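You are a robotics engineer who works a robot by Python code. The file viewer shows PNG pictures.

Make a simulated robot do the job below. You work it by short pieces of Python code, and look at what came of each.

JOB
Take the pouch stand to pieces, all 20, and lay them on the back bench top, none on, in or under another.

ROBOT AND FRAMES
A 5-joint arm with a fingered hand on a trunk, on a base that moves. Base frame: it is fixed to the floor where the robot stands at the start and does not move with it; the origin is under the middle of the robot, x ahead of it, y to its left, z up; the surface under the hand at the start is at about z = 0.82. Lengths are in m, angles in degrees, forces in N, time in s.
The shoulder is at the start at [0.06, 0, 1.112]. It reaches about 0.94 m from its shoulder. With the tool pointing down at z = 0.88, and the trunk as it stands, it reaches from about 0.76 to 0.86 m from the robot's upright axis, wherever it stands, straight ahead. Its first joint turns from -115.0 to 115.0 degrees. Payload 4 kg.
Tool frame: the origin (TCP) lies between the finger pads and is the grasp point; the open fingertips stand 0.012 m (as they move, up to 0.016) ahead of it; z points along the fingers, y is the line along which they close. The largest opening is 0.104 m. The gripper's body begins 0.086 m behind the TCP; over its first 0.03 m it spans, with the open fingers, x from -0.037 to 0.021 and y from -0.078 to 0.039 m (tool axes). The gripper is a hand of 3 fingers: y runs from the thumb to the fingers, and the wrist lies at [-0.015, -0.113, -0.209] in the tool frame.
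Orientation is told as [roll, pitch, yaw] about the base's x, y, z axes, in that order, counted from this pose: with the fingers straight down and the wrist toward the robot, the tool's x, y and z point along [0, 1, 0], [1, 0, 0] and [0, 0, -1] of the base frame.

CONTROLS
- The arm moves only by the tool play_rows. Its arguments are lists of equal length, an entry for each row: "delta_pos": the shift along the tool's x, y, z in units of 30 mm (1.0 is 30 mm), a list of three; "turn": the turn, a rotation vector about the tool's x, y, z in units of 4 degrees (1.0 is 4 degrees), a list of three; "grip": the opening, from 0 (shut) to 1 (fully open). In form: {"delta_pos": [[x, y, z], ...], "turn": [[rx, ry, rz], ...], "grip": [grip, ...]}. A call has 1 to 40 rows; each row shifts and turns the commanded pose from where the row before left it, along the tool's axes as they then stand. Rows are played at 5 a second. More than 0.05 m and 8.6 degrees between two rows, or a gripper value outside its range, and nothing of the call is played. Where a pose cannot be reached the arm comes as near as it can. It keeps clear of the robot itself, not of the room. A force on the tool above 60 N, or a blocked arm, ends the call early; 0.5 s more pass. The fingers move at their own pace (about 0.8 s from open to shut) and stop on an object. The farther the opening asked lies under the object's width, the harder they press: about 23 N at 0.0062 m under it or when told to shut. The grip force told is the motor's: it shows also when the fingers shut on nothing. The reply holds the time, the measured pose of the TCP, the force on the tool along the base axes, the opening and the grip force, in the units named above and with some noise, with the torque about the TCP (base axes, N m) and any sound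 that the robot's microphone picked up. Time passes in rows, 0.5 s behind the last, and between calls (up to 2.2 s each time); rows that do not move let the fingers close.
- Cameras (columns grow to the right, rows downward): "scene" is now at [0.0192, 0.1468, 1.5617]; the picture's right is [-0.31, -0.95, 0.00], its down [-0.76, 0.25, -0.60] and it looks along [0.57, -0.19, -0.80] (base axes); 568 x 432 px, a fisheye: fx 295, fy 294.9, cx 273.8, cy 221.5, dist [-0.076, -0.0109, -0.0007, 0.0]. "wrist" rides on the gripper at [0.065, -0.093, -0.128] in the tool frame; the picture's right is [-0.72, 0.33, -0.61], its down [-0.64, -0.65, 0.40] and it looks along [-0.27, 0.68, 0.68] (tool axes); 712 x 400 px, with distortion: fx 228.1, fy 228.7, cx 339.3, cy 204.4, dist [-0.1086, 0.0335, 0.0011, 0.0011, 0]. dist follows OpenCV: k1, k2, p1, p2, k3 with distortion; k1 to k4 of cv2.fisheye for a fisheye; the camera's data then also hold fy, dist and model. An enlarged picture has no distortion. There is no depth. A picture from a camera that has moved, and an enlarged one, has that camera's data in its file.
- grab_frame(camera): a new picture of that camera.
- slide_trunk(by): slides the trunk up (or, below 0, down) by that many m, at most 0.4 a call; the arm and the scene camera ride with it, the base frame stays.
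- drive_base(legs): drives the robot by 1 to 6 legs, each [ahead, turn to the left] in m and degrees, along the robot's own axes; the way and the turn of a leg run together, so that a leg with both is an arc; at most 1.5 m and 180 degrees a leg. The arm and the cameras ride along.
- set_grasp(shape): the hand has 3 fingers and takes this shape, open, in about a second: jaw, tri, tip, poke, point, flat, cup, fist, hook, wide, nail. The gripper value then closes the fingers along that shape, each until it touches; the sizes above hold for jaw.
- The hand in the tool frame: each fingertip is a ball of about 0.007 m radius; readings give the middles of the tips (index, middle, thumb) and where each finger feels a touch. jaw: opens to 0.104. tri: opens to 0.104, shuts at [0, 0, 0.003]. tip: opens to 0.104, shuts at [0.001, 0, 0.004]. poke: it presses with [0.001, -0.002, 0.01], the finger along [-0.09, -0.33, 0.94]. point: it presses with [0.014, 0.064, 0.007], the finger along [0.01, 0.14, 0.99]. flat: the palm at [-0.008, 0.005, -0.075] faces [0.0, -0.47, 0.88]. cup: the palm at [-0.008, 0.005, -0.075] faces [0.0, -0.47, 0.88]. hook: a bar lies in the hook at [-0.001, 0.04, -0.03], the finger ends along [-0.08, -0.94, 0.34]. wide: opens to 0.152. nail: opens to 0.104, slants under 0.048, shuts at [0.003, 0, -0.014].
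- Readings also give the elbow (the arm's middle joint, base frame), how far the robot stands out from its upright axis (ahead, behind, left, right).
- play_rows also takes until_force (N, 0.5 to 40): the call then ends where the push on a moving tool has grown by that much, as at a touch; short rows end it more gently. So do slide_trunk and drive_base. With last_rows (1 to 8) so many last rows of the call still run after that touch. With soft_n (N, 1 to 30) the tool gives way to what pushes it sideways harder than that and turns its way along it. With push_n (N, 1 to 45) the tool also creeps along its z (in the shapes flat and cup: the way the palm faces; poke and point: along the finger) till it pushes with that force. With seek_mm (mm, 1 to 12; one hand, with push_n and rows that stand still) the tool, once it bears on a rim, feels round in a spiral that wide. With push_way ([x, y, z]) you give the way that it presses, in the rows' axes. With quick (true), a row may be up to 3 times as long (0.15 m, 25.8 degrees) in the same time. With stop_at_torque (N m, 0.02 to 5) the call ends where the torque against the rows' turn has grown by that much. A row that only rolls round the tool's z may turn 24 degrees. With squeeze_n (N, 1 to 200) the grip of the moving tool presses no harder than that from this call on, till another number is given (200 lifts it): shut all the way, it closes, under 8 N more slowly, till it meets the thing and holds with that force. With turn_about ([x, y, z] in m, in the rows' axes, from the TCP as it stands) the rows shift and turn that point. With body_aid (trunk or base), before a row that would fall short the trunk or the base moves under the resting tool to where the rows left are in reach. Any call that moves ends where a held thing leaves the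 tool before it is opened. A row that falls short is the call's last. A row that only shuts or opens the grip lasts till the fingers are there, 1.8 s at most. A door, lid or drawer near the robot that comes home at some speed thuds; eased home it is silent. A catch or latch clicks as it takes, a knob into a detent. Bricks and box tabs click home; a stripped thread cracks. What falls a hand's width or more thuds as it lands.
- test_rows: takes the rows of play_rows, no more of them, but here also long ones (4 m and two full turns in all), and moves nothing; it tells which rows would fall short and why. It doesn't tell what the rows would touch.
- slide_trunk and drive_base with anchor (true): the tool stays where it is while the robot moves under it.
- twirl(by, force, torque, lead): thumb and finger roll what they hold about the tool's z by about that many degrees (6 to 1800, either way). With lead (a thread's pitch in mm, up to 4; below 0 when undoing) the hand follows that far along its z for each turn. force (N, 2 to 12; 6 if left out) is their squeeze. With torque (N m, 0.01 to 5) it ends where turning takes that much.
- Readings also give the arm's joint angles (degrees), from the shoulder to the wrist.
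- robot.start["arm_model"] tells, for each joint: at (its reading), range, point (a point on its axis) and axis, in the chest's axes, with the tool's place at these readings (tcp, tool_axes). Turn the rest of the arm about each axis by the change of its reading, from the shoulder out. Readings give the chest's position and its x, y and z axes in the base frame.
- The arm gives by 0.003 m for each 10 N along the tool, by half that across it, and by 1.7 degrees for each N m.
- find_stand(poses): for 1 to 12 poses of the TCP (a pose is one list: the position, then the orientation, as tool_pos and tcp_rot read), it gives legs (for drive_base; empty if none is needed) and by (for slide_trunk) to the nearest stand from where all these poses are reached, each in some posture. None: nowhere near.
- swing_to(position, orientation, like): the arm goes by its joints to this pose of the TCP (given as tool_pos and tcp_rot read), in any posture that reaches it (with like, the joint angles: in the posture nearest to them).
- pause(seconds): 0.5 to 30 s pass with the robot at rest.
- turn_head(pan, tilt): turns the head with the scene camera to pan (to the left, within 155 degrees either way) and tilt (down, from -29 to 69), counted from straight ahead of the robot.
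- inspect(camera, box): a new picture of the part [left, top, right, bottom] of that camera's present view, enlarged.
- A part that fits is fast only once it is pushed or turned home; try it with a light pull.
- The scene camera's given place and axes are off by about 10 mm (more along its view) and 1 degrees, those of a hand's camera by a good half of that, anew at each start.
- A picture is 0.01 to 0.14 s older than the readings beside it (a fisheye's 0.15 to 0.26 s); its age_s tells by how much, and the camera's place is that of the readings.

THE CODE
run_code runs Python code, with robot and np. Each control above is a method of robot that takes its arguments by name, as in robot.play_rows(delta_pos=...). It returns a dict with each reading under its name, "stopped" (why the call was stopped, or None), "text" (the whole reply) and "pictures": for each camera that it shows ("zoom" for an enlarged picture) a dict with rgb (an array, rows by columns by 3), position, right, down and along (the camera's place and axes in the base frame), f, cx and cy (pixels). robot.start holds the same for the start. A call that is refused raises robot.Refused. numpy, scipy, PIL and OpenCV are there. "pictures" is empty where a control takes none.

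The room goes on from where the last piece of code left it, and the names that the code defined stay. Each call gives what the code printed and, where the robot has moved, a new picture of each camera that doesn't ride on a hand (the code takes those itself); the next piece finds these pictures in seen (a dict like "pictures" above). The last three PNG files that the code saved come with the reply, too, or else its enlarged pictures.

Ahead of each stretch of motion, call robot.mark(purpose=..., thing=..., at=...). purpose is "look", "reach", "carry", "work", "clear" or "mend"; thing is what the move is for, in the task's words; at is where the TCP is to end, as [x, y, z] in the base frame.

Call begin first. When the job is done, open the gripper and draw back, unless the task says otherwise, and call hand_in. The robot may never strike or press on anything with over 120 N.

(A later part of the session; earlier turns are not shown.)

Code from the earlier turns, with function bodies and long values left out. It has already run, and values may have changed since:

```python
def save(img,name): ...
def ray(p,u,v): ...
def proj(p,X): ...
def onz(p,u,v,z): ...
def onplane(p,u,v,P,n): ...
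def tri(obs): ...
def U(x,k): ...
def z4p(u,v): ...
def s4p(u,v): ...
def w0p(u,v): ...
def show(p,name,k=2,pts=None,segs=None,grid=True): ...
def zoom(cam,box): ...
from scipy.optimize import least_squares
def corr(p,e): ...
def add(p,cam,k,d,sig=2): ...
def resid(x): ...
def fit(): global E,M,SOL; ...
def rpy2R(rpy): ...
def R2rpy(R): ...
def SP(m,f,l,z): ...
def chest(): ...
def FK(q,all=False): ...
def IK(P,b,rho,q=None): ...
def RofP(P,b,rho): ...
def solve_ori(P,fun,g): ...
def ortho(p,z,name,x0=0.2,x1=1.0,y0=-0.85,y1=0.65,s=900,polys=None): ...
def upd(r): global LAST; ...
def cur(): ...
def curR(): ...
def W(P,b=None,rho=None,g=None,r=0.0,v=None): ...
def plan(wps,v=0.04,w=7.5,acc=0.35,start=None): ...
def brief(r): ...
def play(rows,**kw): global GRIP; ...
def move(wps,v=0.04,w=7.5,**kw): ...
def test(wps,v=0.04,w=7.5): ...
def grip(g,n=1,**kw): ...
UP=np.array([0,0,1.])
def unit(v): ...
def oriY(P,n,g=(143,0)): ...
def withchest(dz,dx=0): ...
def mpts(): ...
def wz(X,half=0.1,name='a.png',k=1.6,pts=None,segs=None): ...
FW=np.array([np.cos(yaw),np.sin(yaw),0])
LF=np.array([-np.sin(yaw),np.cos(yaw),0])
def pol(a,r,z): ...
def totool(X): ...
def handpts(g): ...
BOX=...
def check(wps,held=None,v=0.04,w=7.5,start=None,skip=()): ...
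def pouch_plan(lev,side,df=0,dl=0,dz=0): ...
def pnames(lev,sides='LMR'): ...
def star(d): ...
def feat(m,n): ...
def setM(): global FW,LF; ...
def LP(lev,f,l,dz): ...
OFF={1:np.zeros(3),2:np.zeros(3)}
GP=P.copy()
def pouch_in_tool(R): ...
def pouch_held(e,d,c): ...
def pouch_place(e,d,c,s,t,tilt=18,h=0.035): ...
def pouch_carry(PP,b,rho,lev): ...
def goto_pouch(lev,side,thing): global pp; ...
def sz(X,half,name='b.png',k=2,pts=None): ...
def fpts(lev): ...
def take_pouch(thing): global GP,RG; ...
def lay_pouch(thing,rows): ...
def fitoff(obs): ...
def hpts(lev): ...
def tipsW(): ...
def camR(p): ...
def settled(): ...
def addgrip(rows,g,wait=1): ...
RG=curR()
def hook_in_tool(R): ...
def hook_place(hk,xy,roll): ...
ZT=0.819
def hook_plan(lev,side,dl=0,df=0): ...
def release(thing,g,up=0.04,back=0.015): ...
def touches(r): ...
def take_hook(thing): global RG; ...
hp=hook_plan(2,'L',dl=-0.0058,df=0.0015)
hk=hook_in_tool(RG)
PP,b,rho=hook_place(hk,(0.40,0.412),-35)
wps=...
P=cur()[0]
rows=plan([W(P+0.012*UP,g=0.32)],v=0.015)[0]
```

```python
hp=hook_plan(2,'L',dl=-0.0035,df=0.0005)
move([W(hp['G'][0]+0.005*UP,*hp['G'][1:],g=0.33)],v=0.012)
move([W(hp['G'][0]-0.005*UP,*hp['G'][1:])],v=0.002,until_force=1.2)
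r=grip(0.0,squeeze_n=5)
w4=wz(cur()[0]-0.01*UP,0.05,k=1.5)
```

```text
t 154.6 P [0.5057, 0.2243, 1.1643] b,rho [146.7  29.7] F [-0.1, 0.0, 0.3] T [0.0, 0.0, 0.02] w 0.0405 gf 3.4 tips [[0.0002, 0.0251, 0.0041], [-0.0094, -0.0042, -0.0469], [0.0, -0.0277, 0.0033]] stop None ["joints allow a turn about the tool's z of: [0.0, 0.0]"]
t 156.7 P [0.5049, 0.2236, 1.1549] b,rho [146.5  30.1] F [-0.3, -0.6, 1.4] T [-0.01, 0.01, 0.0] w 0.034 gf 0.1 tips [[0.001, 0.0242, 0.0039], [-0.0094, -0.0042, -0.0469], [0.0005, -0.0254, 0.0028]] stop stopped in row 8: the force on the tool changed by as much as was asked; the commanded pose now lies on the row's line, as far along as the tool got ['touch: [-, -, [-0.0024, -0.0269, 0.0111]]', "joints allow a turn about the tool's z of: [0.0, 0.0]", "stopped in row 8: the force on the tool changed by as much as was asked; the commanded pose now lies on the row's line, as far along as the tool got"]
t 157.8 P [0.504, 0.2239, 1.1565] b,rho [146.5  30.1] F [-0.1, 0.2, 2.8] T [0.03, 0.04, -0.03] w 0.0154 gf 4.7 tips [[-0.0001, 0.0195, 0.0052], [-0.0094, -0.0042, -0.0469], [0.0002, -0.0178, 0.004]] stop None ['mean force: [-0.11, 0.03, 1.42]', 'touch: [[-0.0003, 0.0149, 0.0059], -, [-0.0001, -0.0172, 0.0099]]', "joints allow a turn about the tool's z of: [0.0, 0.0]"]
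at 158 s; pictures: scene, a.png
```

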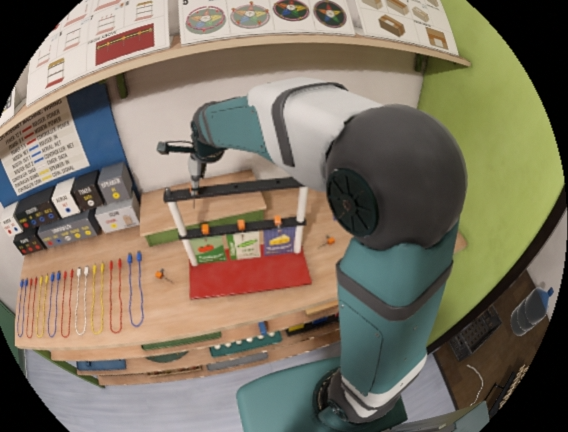

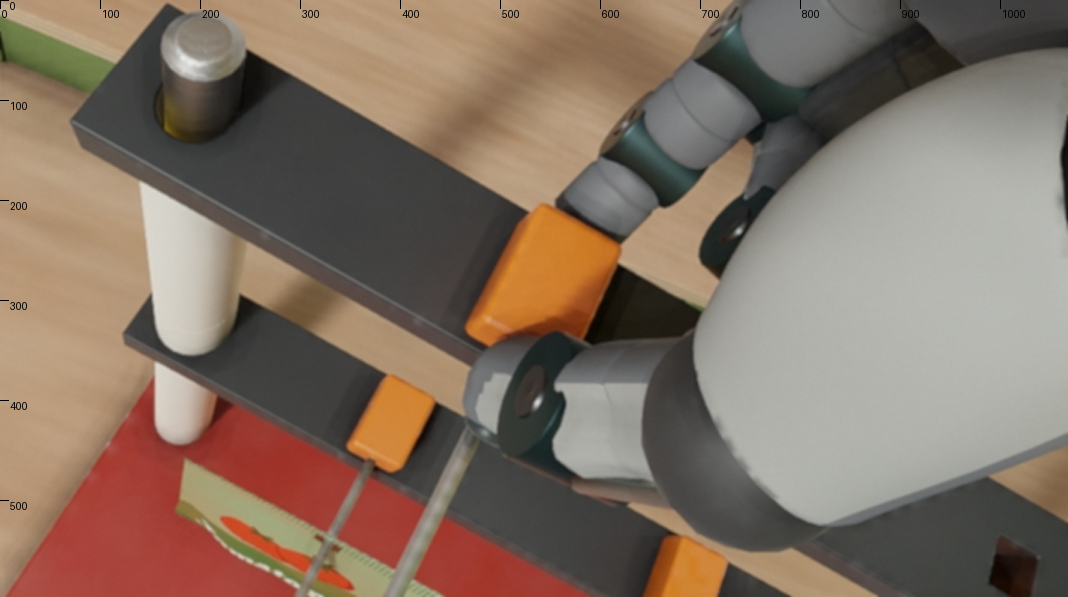

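```python
P=cur()[0]; RG=curR()
robot.mark(purpose='work',thing='the upper left hook: pull it out of the rail',at=list(P+0.03*UP))
r=move([W(P+0.002*UP,v=0.001),W(P+0.014*UP+0.001*FW)],v=0.005,until_force=6)
w4=wz(cur()[0]-0.01*UP,0.05,k=1.5)
z11=sz(LP(2,0,0.1,0.02),0.08,k=1.5,pts=hpts(2))
```

```text
t 160.2 P [0.5058, 0.2226, 1.1699] b,rho [146.5  30. ] F [0.7, 0.0, -0.5] T [0.0, 0.01, 0.0] w 0.016 gf 5.5 tips [[0.0004, 0.0157, 0.0043], [-0.0092, -0.0022, -0.0561], [-0.0001, -0.0185, 0.0037]] stop None ['touch: [[0.0002, 0.0111, 0.0058], -, [0.0006, -0.0135, 0.0049]]', "joints allow a turn about the tool's z of: [0.0, 0.0]"]
at 160 s; pictures: scene, a.png, b.png
```

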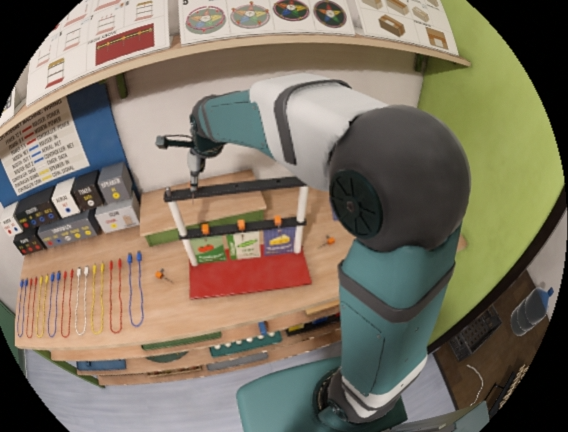

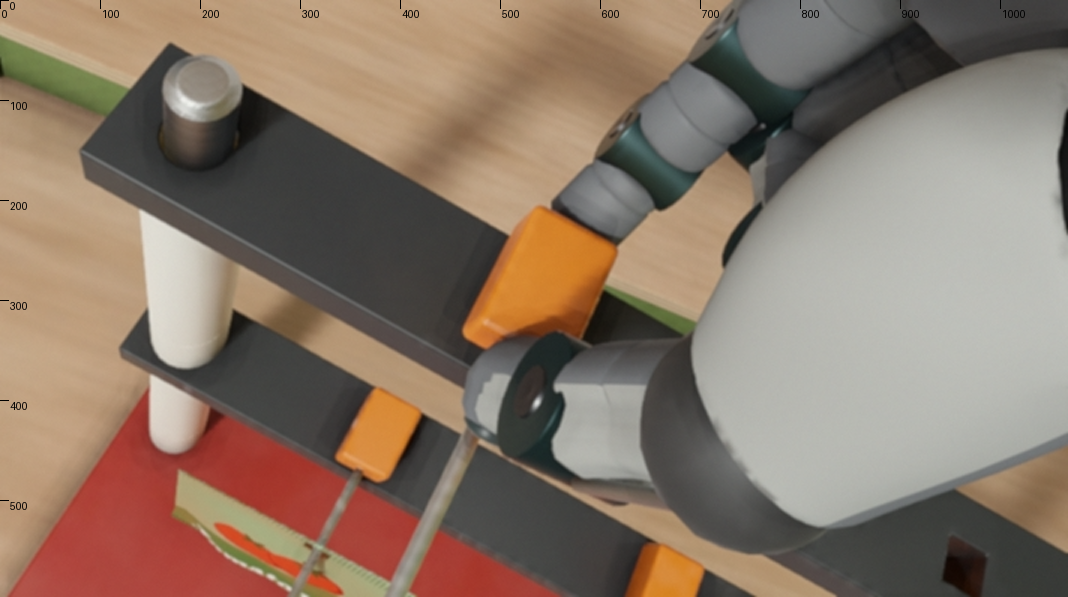

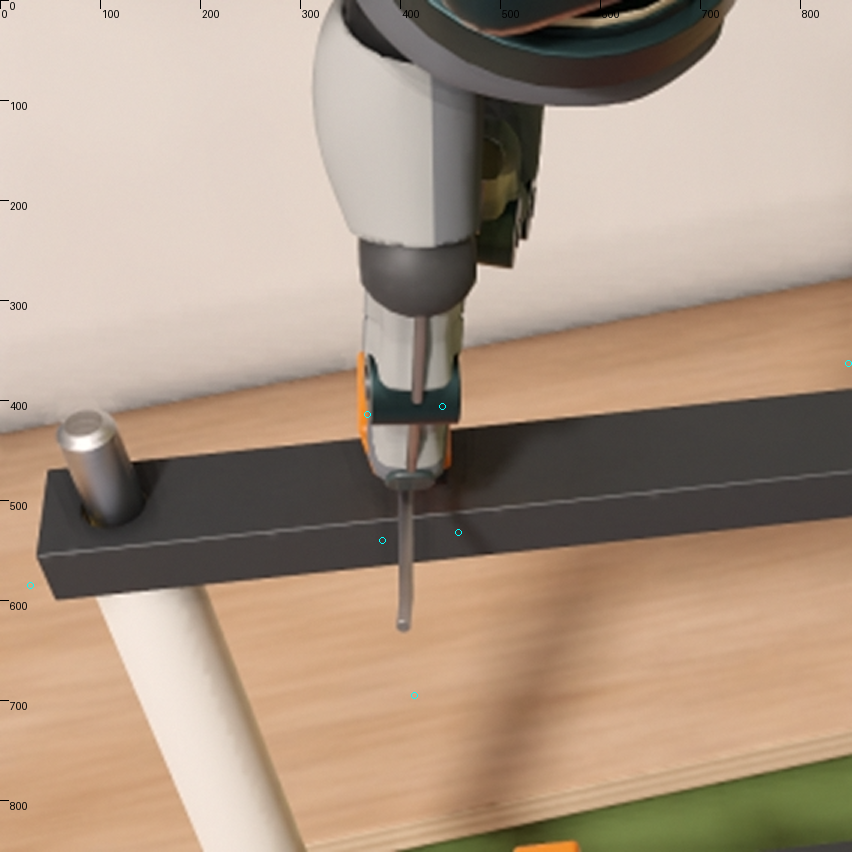

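```python
z12=sz(LP(2,0,0,-0.03),0.21,name='a.png',pts=np.vstack([hpts(2),hpts(1)]))
z13=sz(LP(1,0,0.15,0.02),0.07,name='b.png',k=1.5,pts=np.vstack([hpts(2),hpts(1)]))
```

```text
at 160 s; pictures: a.png, b.png
```

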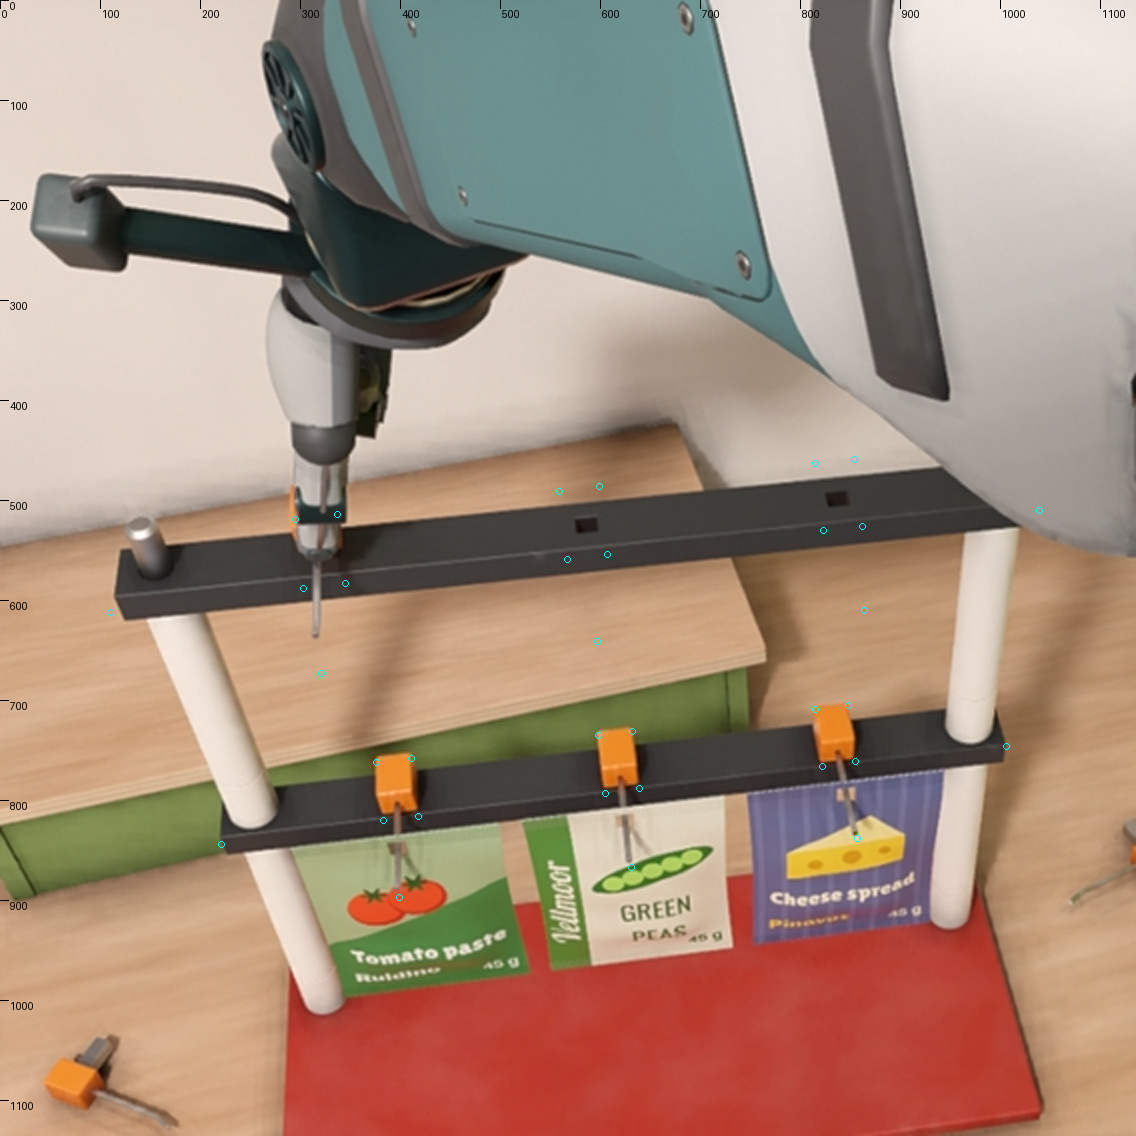

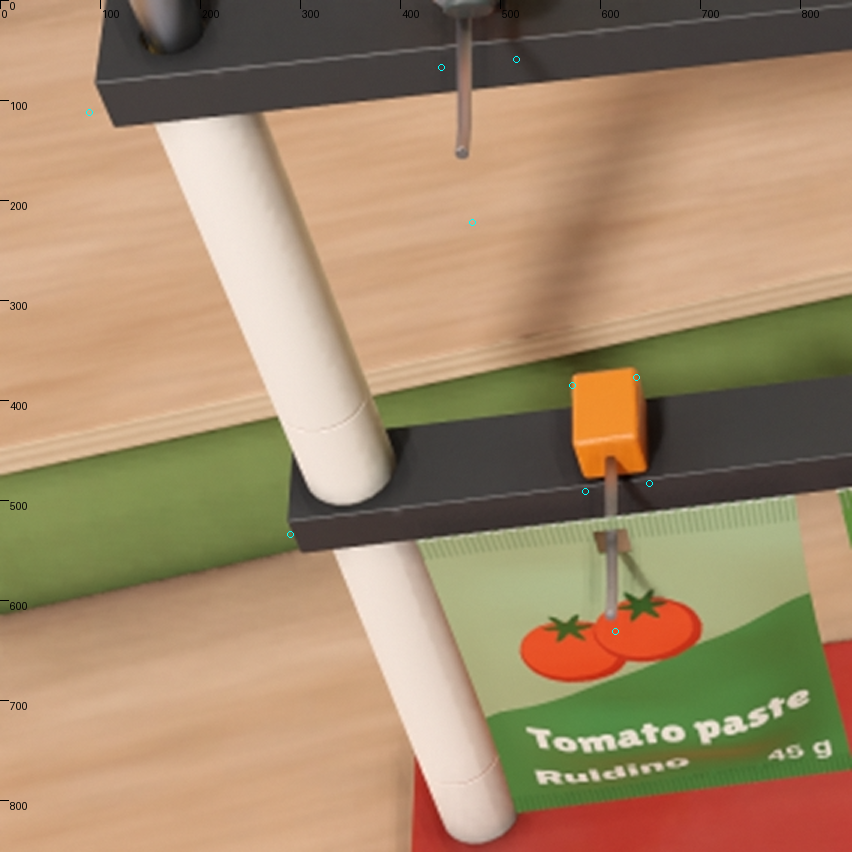

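```python
P=cur()[0]
r=move([W(P+0.02*UP-0.002*FW)],v=0.006,until_force=6)
w4=wz(cur()[0]-0.01*UP,0.05,k=1.5)
z11=sz(LP(2,0,0.1,0.02),0.08,k=1.5,pts=hpts(2))
```

```text
t 161.9 P [0.5037, 0.2229, 1.1894] b,rho [146.5  30.1] F [-0.1, 0.3, 0.2] T [0.0, -0.02, 0.0] w 0.016 gf 4.8 tips [[0.0004, 0.0157, 0.0043], [-0.0092, -0.0022, -0.0561], [-0.0001, -0.0185, 0.0037]] stop None ['touch: [[-0.0003, 0.0122, 0.0065], -, [0.0001, -0.0141, 0.0053]]', "joints allow a turn about the tool's z of: [0.0, 0.0]"]
at 162 s; pictures: scene, a.png, b.png
```

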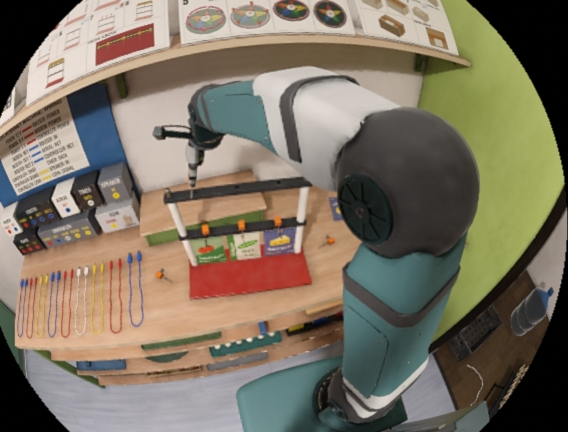

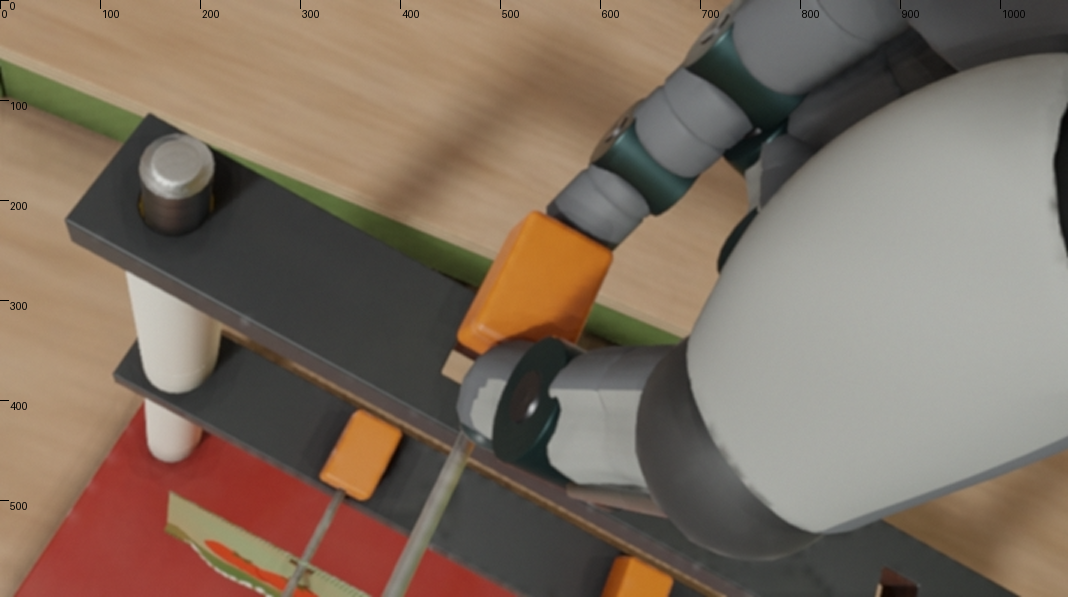

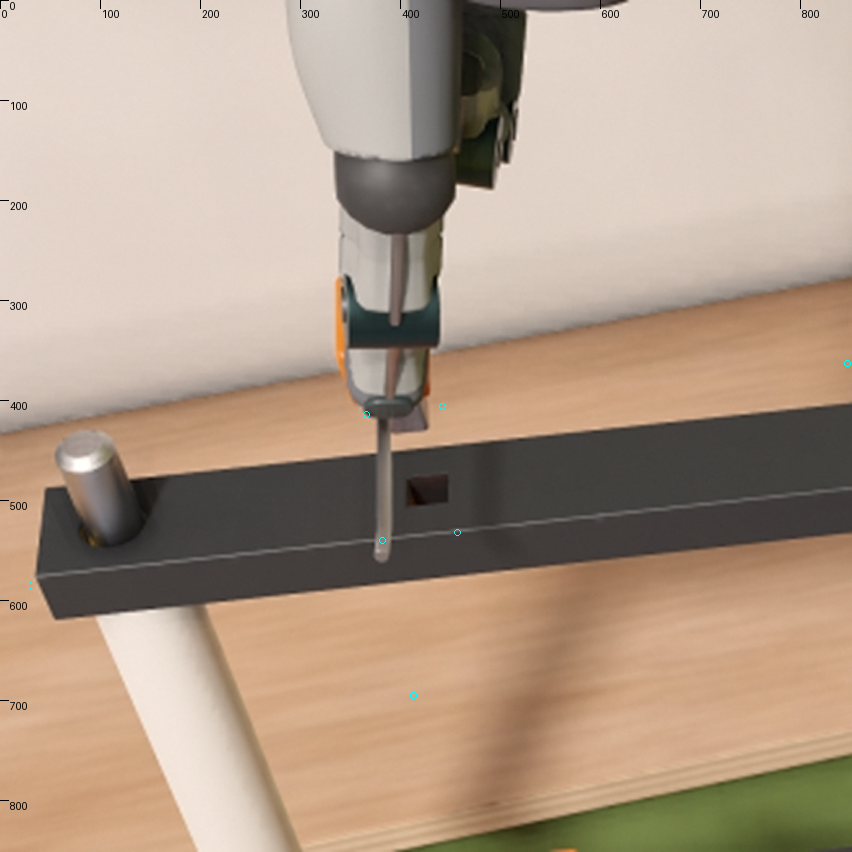

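```python
def hook_in_tool(R):
    f,l,u=R.T@FW,R.T@LF,R.T@UP; c=-0.001*f+0.002*l-0.0075*u
    pts=[c+a*f+b_*l+z*u for a in(-.012,.012) for b_ in(-.008,.008) for z in(-.008,.008)]+[c+a*f+b_*l-0.024*u for a in(-.004,.004) for b_ in(-.004,.004)]+[c-0.06*f-0.003*u,c-0.035*f-0.004*u]
    return f,l,u,c,np.array(pts)
hk=hook_in_tool(RG); PP,b,rho=hook_place(hk,(0.412,0.412),-52)
P=cur()[0]
wps=[W(P+[-0.035,0.03,0.025],r=0.03),W([0.39,0.37,P[2]-0.01],146,0,r=0.09),W(PP+[-0.005,0.0,0.09],b,rho,r=0.04),W(PP+[0,0,0.006],b,rho,v=0.025)]
rows=check(wps,hk[4])
def lay_hook(thing,rows):
    robot.mark(purpose='carry',thing=thing,at=list(PP))
    r=play(rows)
    if r['stopped']: return
    move([W(PP-[0,0,0.002],b,rho)],v=0.003,until_force=1.2)
    release(thing,0.4)
    return corr(wz(PP,0.08,k=1.3,name='c.png'),E[1])
wc=lay_hook('the upper left hook',rows)
```

```text
place [0.412  0.412  0.8431] 133.44897360860034 -53.637593595398066 hook low -0.024121404350817655 hand low -0.015325505564059764 rod to [0.4219 0.3514 0.8351] peg [0.4383 0.4082 0.8253]
20 rows [-47.   6. 101. -27. -54.] [-21.  48. 116.  39.  30.] {'hand-table': (0.016, 20), 'hand-frame': (0.01, 0), 'hand-top': (0.015, 0), 'held-table': (0.006, 20), 'held-frame': (-0.007, 0), 'held-base': (0.033, 20), 'held-top': (-0.002, 0)}
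t 166.2 P [0.4137, 0.4129, 0.8466] b,rho [133.2 -53.9] F [0.5, -0.2, 0.0] T [0.01, -0.02, 0.01] w 0.0162 gf 5.3 tips [[0.0004, 0.0157, 0.0043], [-0.0092, -0.0022, -0.0561], [0.0006, -0.0168, 0.0028]] stop None ['touch: [[-0.0001, 0.0121, 0.006], -, [-0.0005, -0.0124, 0.0045]]', "joints allow a turn about the tool's z of: [0.0, 0.0]"]
t 167.5 P [0.4126, 0.4125, 0.8455] b,rho [133.2 -53.8] F [-0.9, 0.3, 0.2] T [0.0, -0.03, 0.03] w 0.0162 gf 4.7 tips [[0.0004, 0.0157, 0.0043], [-0.0092, -0.0022, -0.0561], [0.0006, -0.0168, 0.0028]] stop stopped in row 4: the force on the tool changed by as much as was asked; the commanded pose now lies on the row's line, as far along as the tool got ['touch: [[-0.0005, 0.0119, 0.0054], -, [0.0002, -0.0131, 0.0041]]', "joints allow a turn about the tool's z of: [0.0, 0.0]", "stopped in row 4: the force on the tool changed by as much as was asked; the commanded pose now lies on the row's line, as far along as the tool got"]
t 170.1 P [0.4027, 0.4137, 0.8964] b,rho [133.2 -53.7] F [-0.1, 0.2, 0.1] T [-0.04, -0.01, -0.01] w 0.041 gf 0.1 tips [[-0.0004, 0.027, 0.0046], [-0.0094, -0.0036, -0.0484], [0.0003, -0.0289, 0.0021]] stop None ["joints allow a turn about the tool's z of: [0.0, 0.0]"]
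at 170 s; pictures: scene, c.png
```

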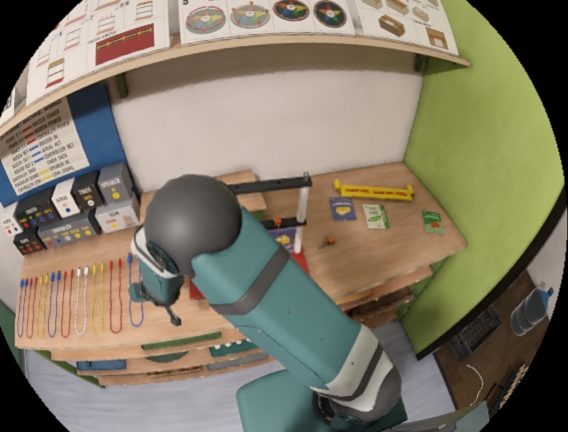

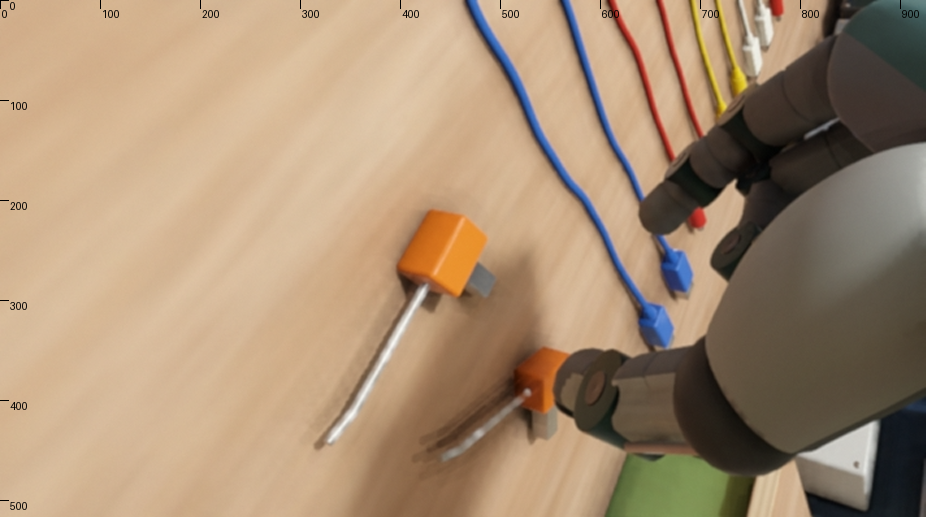

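```python
print([onz(wc,U(u,1.3),U(v,1.3),0.827).round(3) for u,v in ((443,255),(330,441),(490,285))])
OFF[2]=np.array([0.002,0.001,0.0])
def rail_plan(lev,df=0,dl=0,lean=0.06):
    n=unit(FW+lean*UP); out={}
    for k,z in dict(A=0.035,G=-0.0045).items():
        T=LP(lev,0.001+df,dl,z); P=T.copy()
        for i in range(2):
            b,rho=oriY(P,n); R=RofP(P,b,rho); P=T-R@[-0.001,-0.001,0.0035]
        out[k]=(P,b,rho)
    return out
rp=rail_plan(2); A=rp['A']
robot.mark(purpose='reach',thing='the upper rail',at=list(rp['G'][0]))
brief(upd(robot.set_grasp(shape='jaw'))); GRIP=1.0
wps=[W([0.385,0.33,A[0][2]+0.02],138,-10,0.6,r=0.1),W(A[0]+[-0.008,0.03,0.03],A[1],A[2],0.45,r=0.03),W(*A)]
rows=check(wps)
```

```text
[array([0.414, 0.417, 0.827]), array([0.421, 0.358, 0.827]), array([0.442, 0.425, 0.827])]
t 171.0 P [0.4032, 0.4114, 0.898] b,rho [133.2 -53.7] F [0.0, 0.6, 0.2] T [-0.01, 0.01, 0.01] w 0.0949 gf 0.0 tips [[0.0058, 0.0551, 0.0037], [-0.0115, 0.0554, 0.0044], [0.0002, -0.0581, 0.0026]] stop None []
18 rows [-48.  -2. 112. -23. -54.] [-11.  40. 120.  27.  18.] {'hand-frame': (0.004, 18), 'hand-top': (0.009, 18)}
at 171 s; pictures: scene
```

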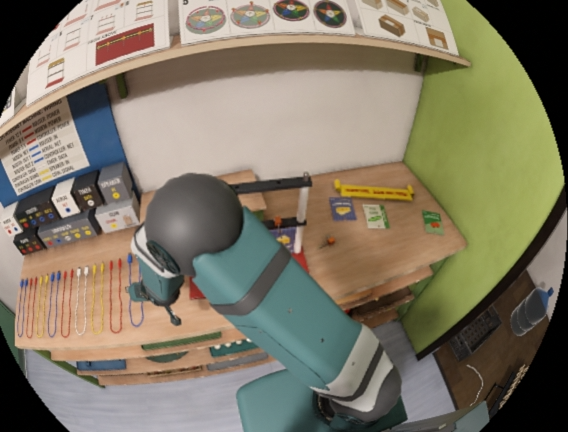

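```python
del BOX['frame'], BOX['top']
BOX['postL2']=([0.492,0.275,0.98],[0.533,0.305,1.167]); BOX['postR2']=([0.476,-0.057,0.98],[0.517,-0.027,1.167]); BOX['rail2']=([0.477,-0.06,1.127],[0.525,0.305,1.143])
BOX['postL1']=([0.505,0.275,0.82],[0.545,0.305,1.013]); BOX['postR1']=([0.488,-0.057,0.82],[0.528,-0.027,1.013]); BOX['rail1']=([0.488,-0.06,0.974],[0.536,0.305,1.005])
rows=check(wps); play(rows)
w4=wz(LP(2,0,0,0.01),0.09,k=1.5,pts=np.vstack([[LP(2,0.001+f,l,0) for f in(-.013,.013) for l in(-.05,0,.05,.1)],tipsW()]))
```

```text
18 rows [-48.  -2. 112. -23. -54.] [-11.  40. 120.  27.  18.] {'hand-postL2': (0.039, 12), 'hand-rail2': (0.027, 18)}
t 177.2 P [0.5014, 0.1282, 1.1808] b,rho [138.4  17.8] F [-0.5, 0.7, -0.4] T [-0.01, -0.02, 0.01] w 0.0474 gf 0.0 tips [[0.0064, 0.0304, 0.004], [-0.0112, 0.031, 0.004], [-0.0003, -0.0315, 0.0029]] stop None ["joints allow a turn about the tool's z of: [0.0, 0.0]"]
at 177 s; pictures: scene, a.png
```

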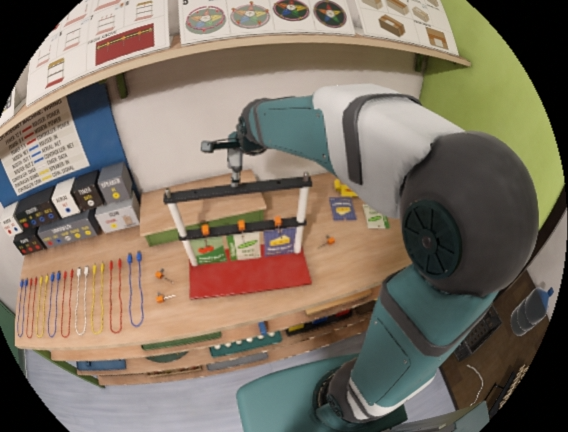

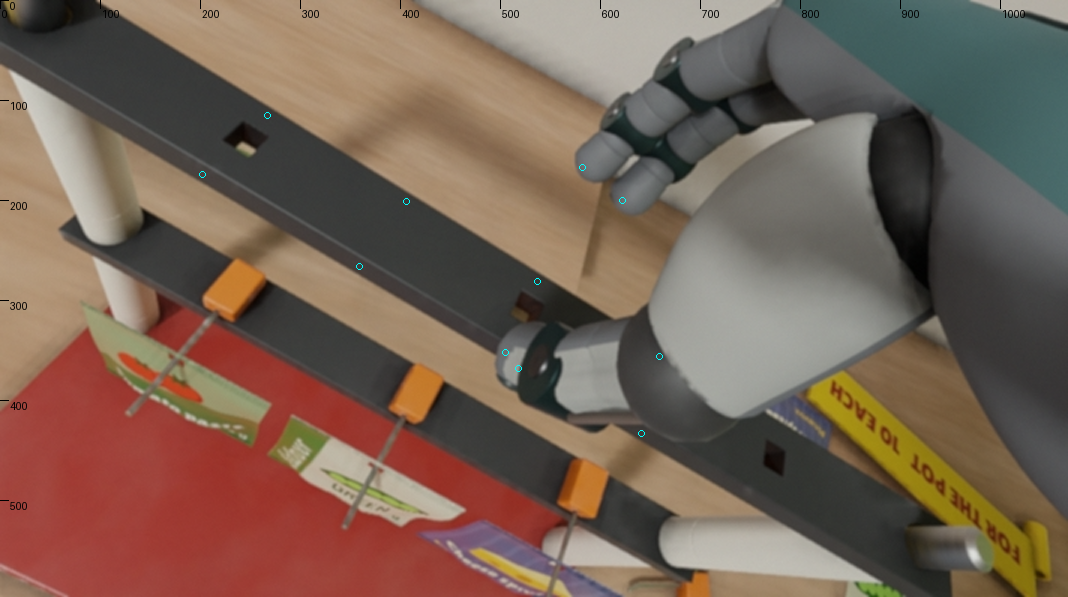

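```python
def take_rail(thing,lean=0.06):
    global RG,GP
    rows=plan([W(*rp['G'],g=0.4)],v=0.014)[0]
    r=play(addgrip(rows,0.0,1),squeeze_n=14); t=touches(r)
    if r['stopped'] or any(x is None for x in t): print('CHECK'); return False
    P=cur()[0]; RG=curR(); GP=P.copy(); Q=P+0.048*unit(UP-lean*FW)
    robot.mark(purpose='work',thing=thing+': lift it off the posts',at=list(Q))
    r=move([W(Q)],v=0.006,until_force=6); return not r['stopped']
take_rail('the upper rail')
z12=sz(LP(2,0,0,-0.03),0.21,name='a.png',pts=np.vstack([hpts(2),hpts(1)]))
```

```text
t 179.8 P [0.5009, 0.1248, 1.1409] b,rho [138.1  17.4] F [-0.1, 0.7, -0.1] T [0.0, 0.01, 0.01] w 0.0225 gf 14.1 tips [[0.0049, 0.0154, 0.0049], [-0.0108, 0.0156, 0.0035], [-0.0001, -0.021, 0.003]] stop None ['mean force: [0.1, -0.14, 0.03]', 'touch: [[0.0063, 0.0099, 0.0043], [-0.0115, 0.0101, 0.0044], [0.0003, -0.0159, 0.0025]]', "joints allow a turn about the tool's z of: [0.0, 0.0]"]
t 182.4 P [0.4983, 0.1229, 1.1893] b,rho [138.   17.4] F [1.0, 0.3, -1.5] T [0.0, 0.01, 0.0] w 0.0199 gf 13.6 tips [[0.0049, 0.0154, 0.0049], [-0.0099, 0.0165, 0.0039], [0.0001, -0.0201, 0.0029]] stop None ['touch: [[0.0069, 0.01, 0.0034], [-0.0098, 0.0109, 0.0035], [0.0003, -0.015, 0.0029]]', "joints allow a turn about the tool's z of: [0.0, 0.0]"]
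at 182 s; pictures: scene, a.png
```

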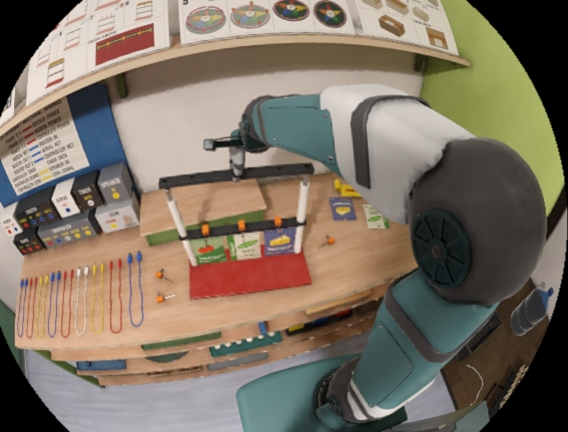

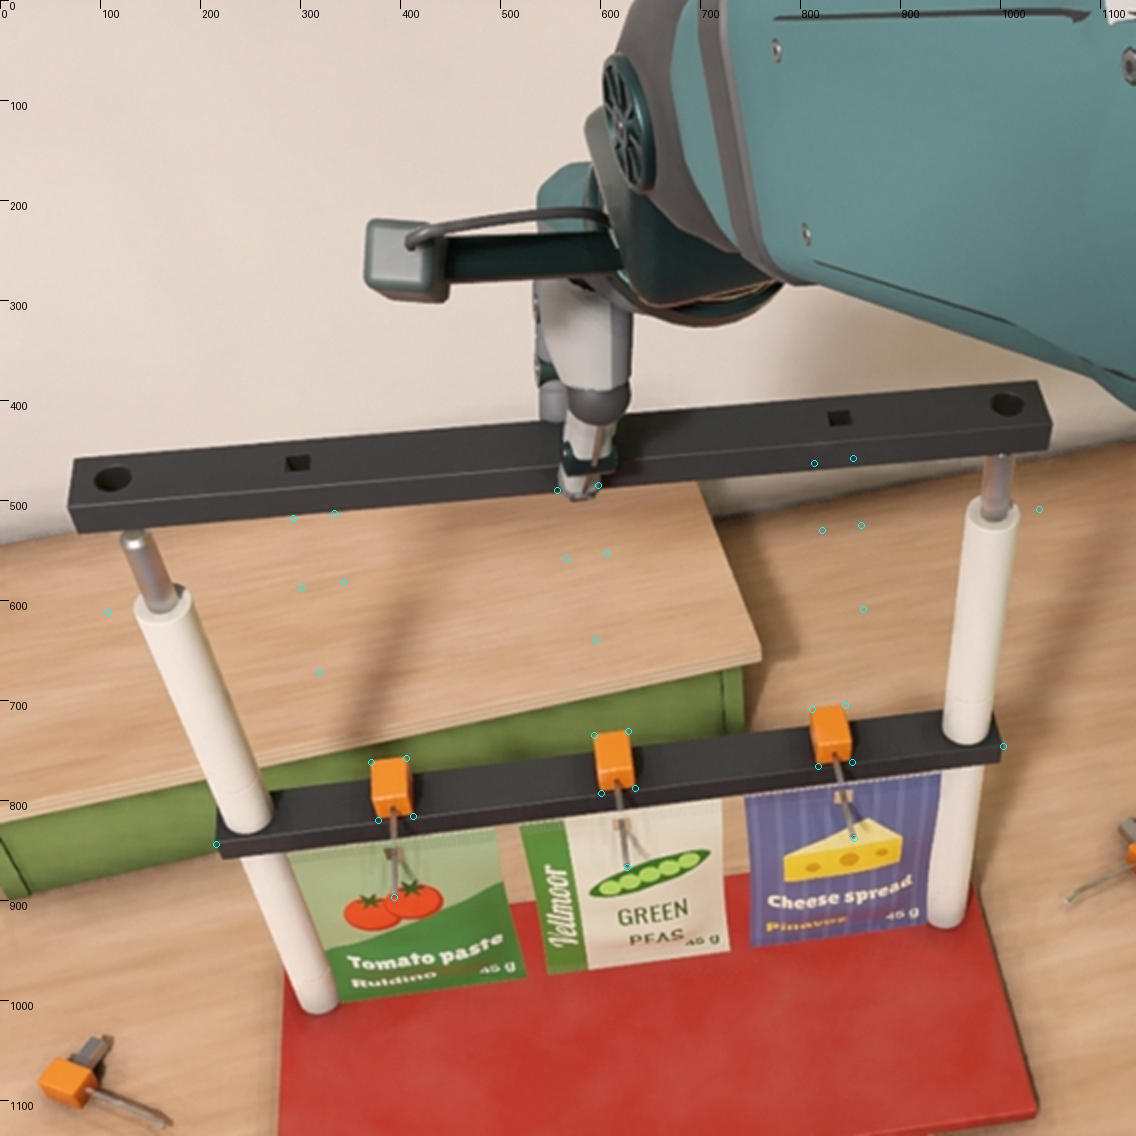

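```python
del BOX['rail2']
def rail_in_tool(R,lean=0.06):
    u=R.T@unit(UP-lean*FW); f=R.T@unit(FW+lean*UP); l=R.T@LF
    c=np.array([-0.001,-0.002,0.0035])-0.0023*u
    return f,l,u,c,np.array([c+a*f+b_*l+z*u for a in(-.014,.014) for b_ in np.linspace(-.18,.18,13) for z in(-.0068,.0068)])
def rail_place(rk,xy):
    f,l,u,c,pts=rk; P=np.array([xy[0],xy[1],ZT+0.012])
    b,rho=solve_ori(P,lambda R:[(R@f)[2],(R@l)[2]],(142,18)); R=RofP(P,b,rho); off=R@c
    P=np.array([xy[0]-off[0],xy[1]-off[1],ZT-(pts@R.T)[:,2].min()]); print('place',P,b,rho,'ends',P+R@(c+.18*l),P+R@(c-.18*l)); return P,b,rho
rk=rail_in_tool(RG); PP,b,rho=rail_place(rk,(0.346,0.117))
P=cur()[0]
wps=[W(P+[-0.008,0,0.012],r=0.008),W([0.43,0.122,P[2]+0.008],r=0.03),W([0.365,0.118,1.06],b-2,rho,r=0.06),W(PP+[0,0,0.06],b,rho,r=0.02),W(PP+[0,0,0.01],b,rho,v=0.025)]
rows=check(wps,rk[4]); test(wps)
```

```text
place [0.348  0.1173 0.8317] 141.30534536622588 18.765232901399973 ends [0.347  0.297  0.8258] [ 0.345  -0.063   0.8258]
Traceback (most recent call last):
  File "code79", line 13, in <module>
    rows=check(wps,rk[4]); test(wps)
  File "code28", line 10, in check
    rows,X,Q,Rs=plan(wps,v,w,start=start); out={}
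                ~~~~^^^^^^^^^^^^^^^^^^^^^
  File "code16", line 32, in plan
    if bad: raise Exception(f'unreachable {len(bad)}: {bad[0]} {bad[-1]}')
            ^^^^^^^^^^^^^^^^^^^^^^^^^^^^^^^^^^^^^^^^^^^^^^^^^^^^^^^^^^^^^^
Exception: unreachable 76: (array([  0.368,   0.118,   1.05 , 139.452,  18.67 ]), array([-14. ,  -6.3, 147. ,  -1.3,  18.7])) (array([  0.348,   0.117,   0.842, 141.305,  18.765]), array([-14.6,  38.3, 147.5, -44.5,  18.8]))
at 182 s; pictures: none, as the robot has not moved
```

```python
b=145.0; R=RofP(PP,b,rho); rho=least_squares(lambda x:(RofP(PP,b,x[0])@rk[1])[2],[rho],diff_step=1e-3).x[0]; R=RofP(PP,b,rho)
PP=np.array([0.349,0.117,ZT-(rk[4]@R.T)[:,2].min()]); print(PP,rho,PP+R@(rk[3]+.18*rk[1]),PP+R@(rk[3]-.18*rk[1]))
wps=[W(P+[-0.008,0,0.012],r=0.008),W([0.44,0.122,P[2]+0.008],141,r=0.03),W([0.385,0.122,1.04],150,rho-1,r=0.06),W([0.37,0.12,0.92],150,rho-1,r=0.03),W(PP+[0.002,0,0.012],b+1.5,rho,v=0.025)]
rows=check(wps,rk[4]); test(wps)
```

```text
[0.349  0.117  0.8325] 20.484445521675955 [0.3524 0.2967 0.8267] [ 0.3408 -0.0631  0.8267]
14 rows [-14.  -8. 114. -34.  17.] [-11.  36. 145.  27.  20.] {'hand-table': (0.012, 14), 'hand-rods': (0.019, 10), 'hand-base': (0.021, 14), 'held-table': (0.01, 14), 'held-rods': (0.043, 7), 'held-base': (0.017, 14), 'held-postL2': (0.009, 0), 'held-postR2': (0.009, 0)}
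14 rows; q range [-14.  -8. 114. -34.  17.] [-11.  36. 145.  27.  20.]
every row is in reach
fingertips at the last pose, as now bent (base frame): [[0.365, 0.124, 0.841], [0.365, 0.108, 0.837], [0.33, 0.119, 0.844]]
at 182 s; pictures: scene
```

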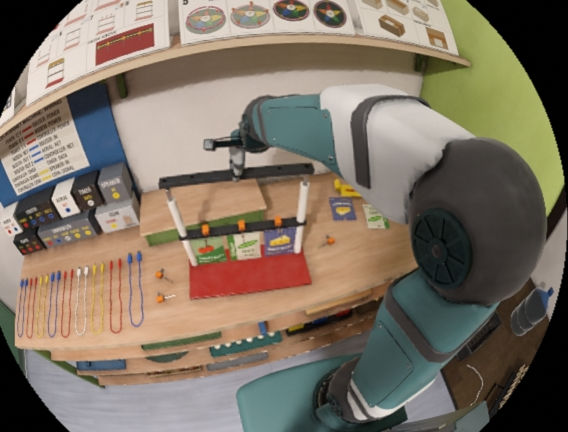

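```python
PP[0]+=0.006; wps[-1]['P'][0]+=0.006; wps[-2]['P'][0]+=0.004
robot.mark(purpose='carry',thing='the upper rail',at=list(PP))
r=move(wps,v=0.035)
z12=sz([0.36,0.12,0.83],0.24,name='a.png',pts=cur()[0]+rk[4]@curR().T)
w=robot.grab_frame(camera='wrist')['pictures']['wrist']; show(corr(w,E[1]),'b.png',k=1.6)
```

```text
t 185.8 P [0.3561, 0.118, 0.848] b,rho [146.8  20.6] F [-0.5, -0.8, -0.9] T [-0.02, 0.01, -0.02] w 0.0196 gf 13.7 tips [[0.0049, 0.0154, 0.0049], [-0.0099, 0.0165, 0.0039], [0.0014, -0.0196, 0.0031]] stop None ['touch: [[0.0063, 0.0114, 0.0046], [-0.0096, 0.0105, 0.004], [0.0006, -0.0148, 0.0023]]', "joints allow a turn about the tool's z of: [0.0, 0.0]"]
at 186 s; pictures: scene, a.png, b.png
```

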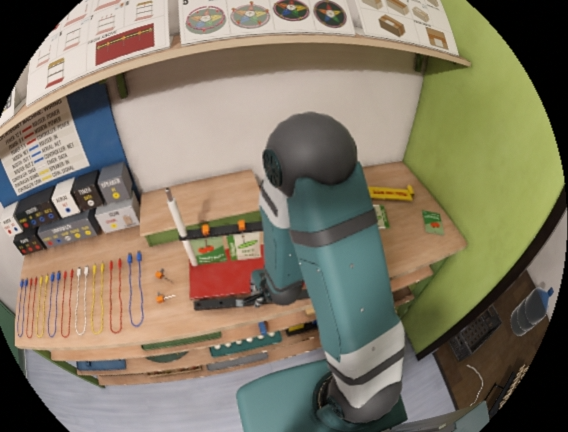

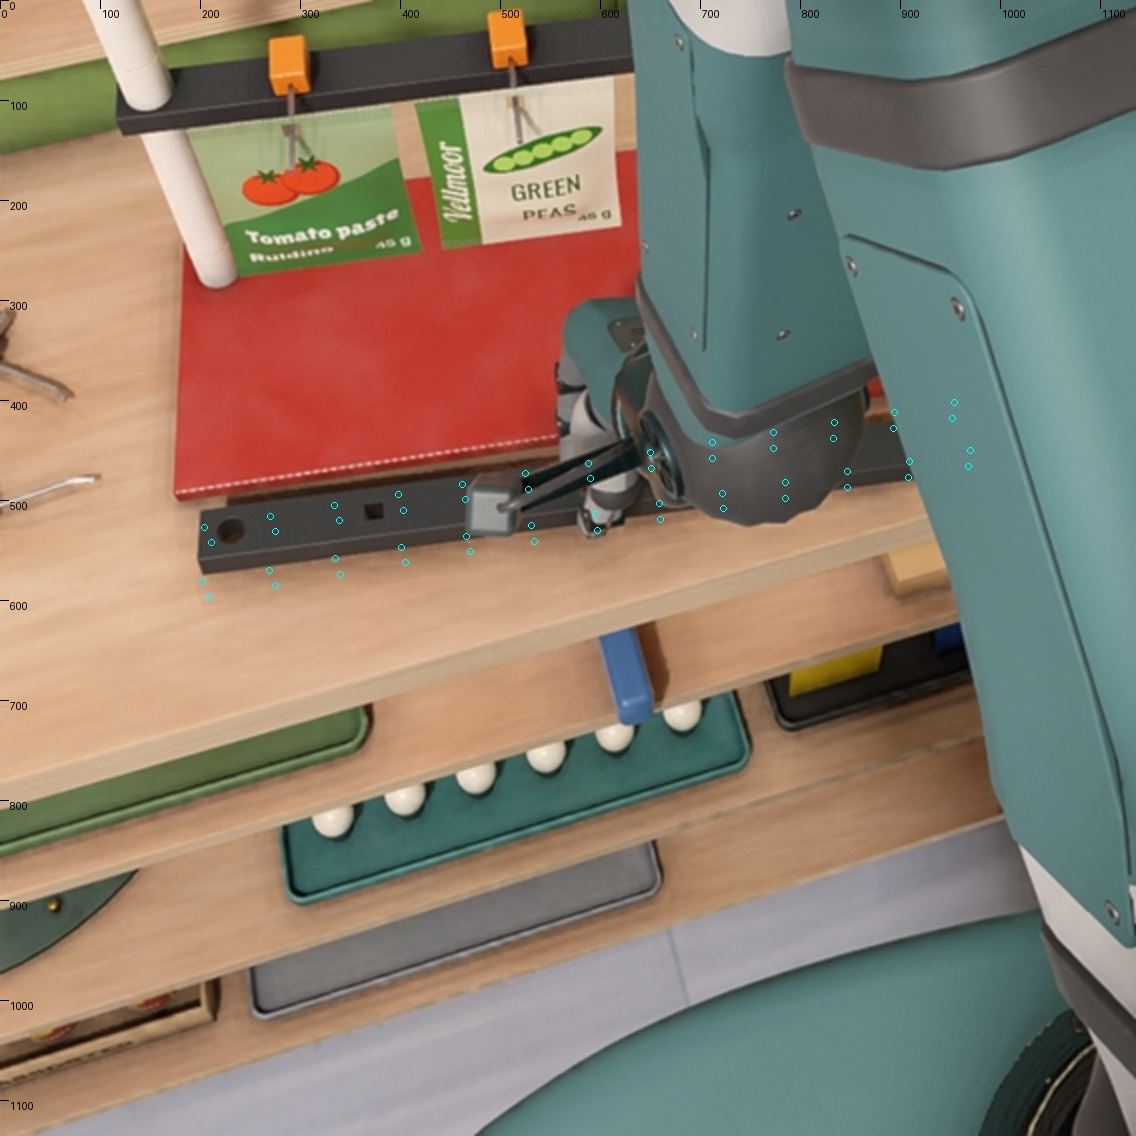

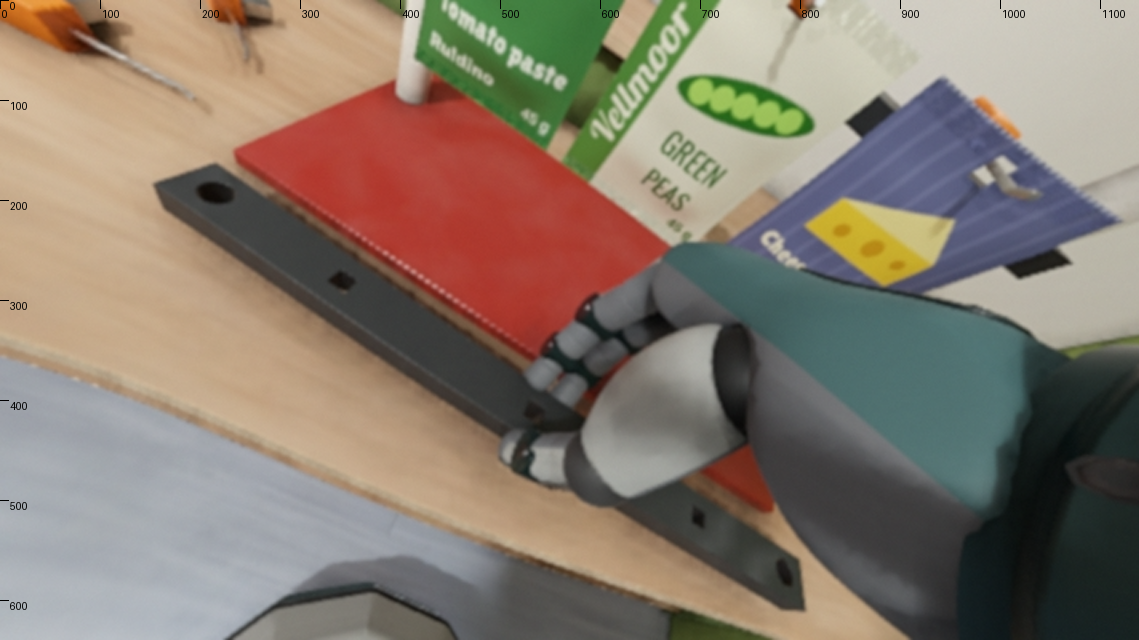

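```python
PP[0]-=0.002
r=move([W(PP-[0,0,0.002],145,rho)],v=0.004,until_force=2.5)
P=cur()[0]; Q=P+[0.008,0,0.045]
robot.mark(purpose='clear',thing='the upper rail',at=list(Q))
rows=plan([W(Q,149,rho,0.35)],v=0.025)[0]
for k,val in (('delta_pos',[0,0,0]),('turn',[0,0,0]),('grip',0.35)): rows[k].insert(0,val)
rows['grip']=[0.35]*len(rows['grip'])
if abs(P[2]-PP[2])<0.005: play(rows)
w=robot.grab_frame(camera='wrist')['pictures']['wrist']; show(corr(w,E[1]),'b.png',k=1.6)
```

```text
t 187.3 P [0.3552, 0.1175, 0.8387] b,rho [145.9  20.4] F [0.0, 0.2, -2.0] T [-0.03, -0.02, 0.02] w 0.0193 gf 13.8 tips [[0.0049, 0.0154, 0.0049], [-0.011, 0.0143, 0.004], [0.0014, -0.0196, 0.0031]] stop stopped in row 5: the force on the tool changed by as much as was asked; the commanded pose now lies on the row's line, as far along as the tool got ['touch: [[0.0064, 0.011, 0.0036], [-0.0096, 0.0106, 0.0042], [0.0011, -0.015, 0.0023]]', "joints allow a turn about the tool's z of: [0.0, 0.0]", "stopped in row 5: the force on the tool changed by as much as was asked; the commanded pose now lies on the row's line, as far along as the tool got"]
at 187 s; pictures: scene, b.png
```

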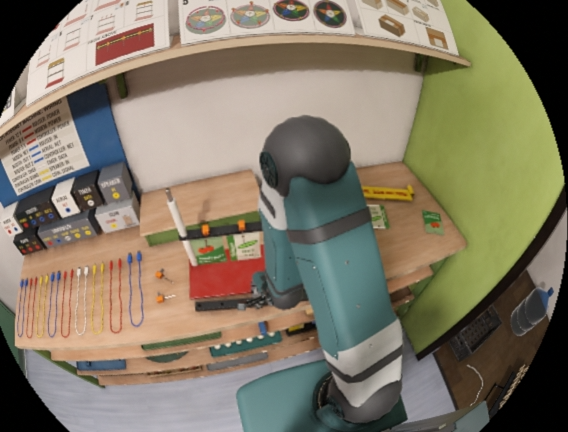

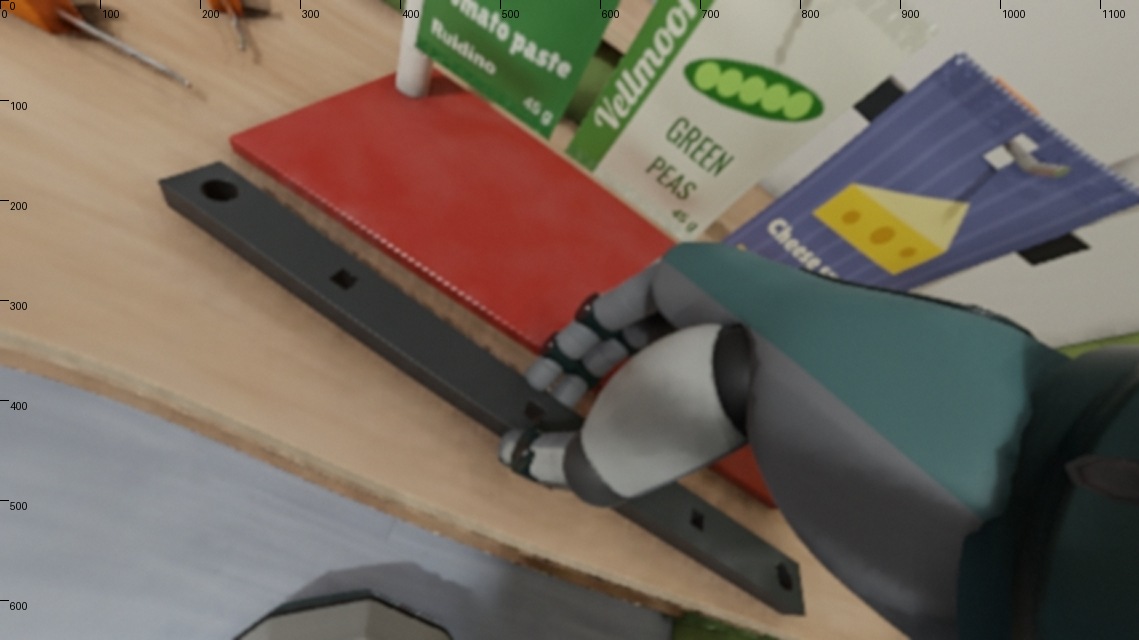

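```python
r=move([W(PP-[0,0,0.002],145,rho)],v=0.0015,until_force=3)
w=robot.grab_frame(camera='wrist')['pictures']['wrist']; show(corr(w,E[1]),'b.png',k=1.6)
```

```text
t 188.4 P [0.3558, 0.118, 0.8382] b,rho [145.2  20.5] F [-0.9, -0.5, 0.6] T [-0.07, -0.04, 0.0] w 0.0193 gf 13.9 tips [[0.0076, 0.0156, 0.0037], [-0.0117, 0.015, 0.0057], [0.0014, -0.0196, 0.0031]] stop stopped in row 3: the force on the tool changed by as much as was asked; the commanded pose now lies on the row's line, as far along as the tool got ['touch: [[0.0069, 0.0104, 0.0043], [-0.0105, 0.0105, 0.0035], [0.0011, -0.015, 0.0027]]', "joints allow a turn about the tool's z of: [0.0, 0.0]", "stopped in row 3: the force on the tool changed by as much as was asked; the commanded pose now lies on the row's line, as far along as the tool got"]
at 188 s; pictures: scene, b.png
```

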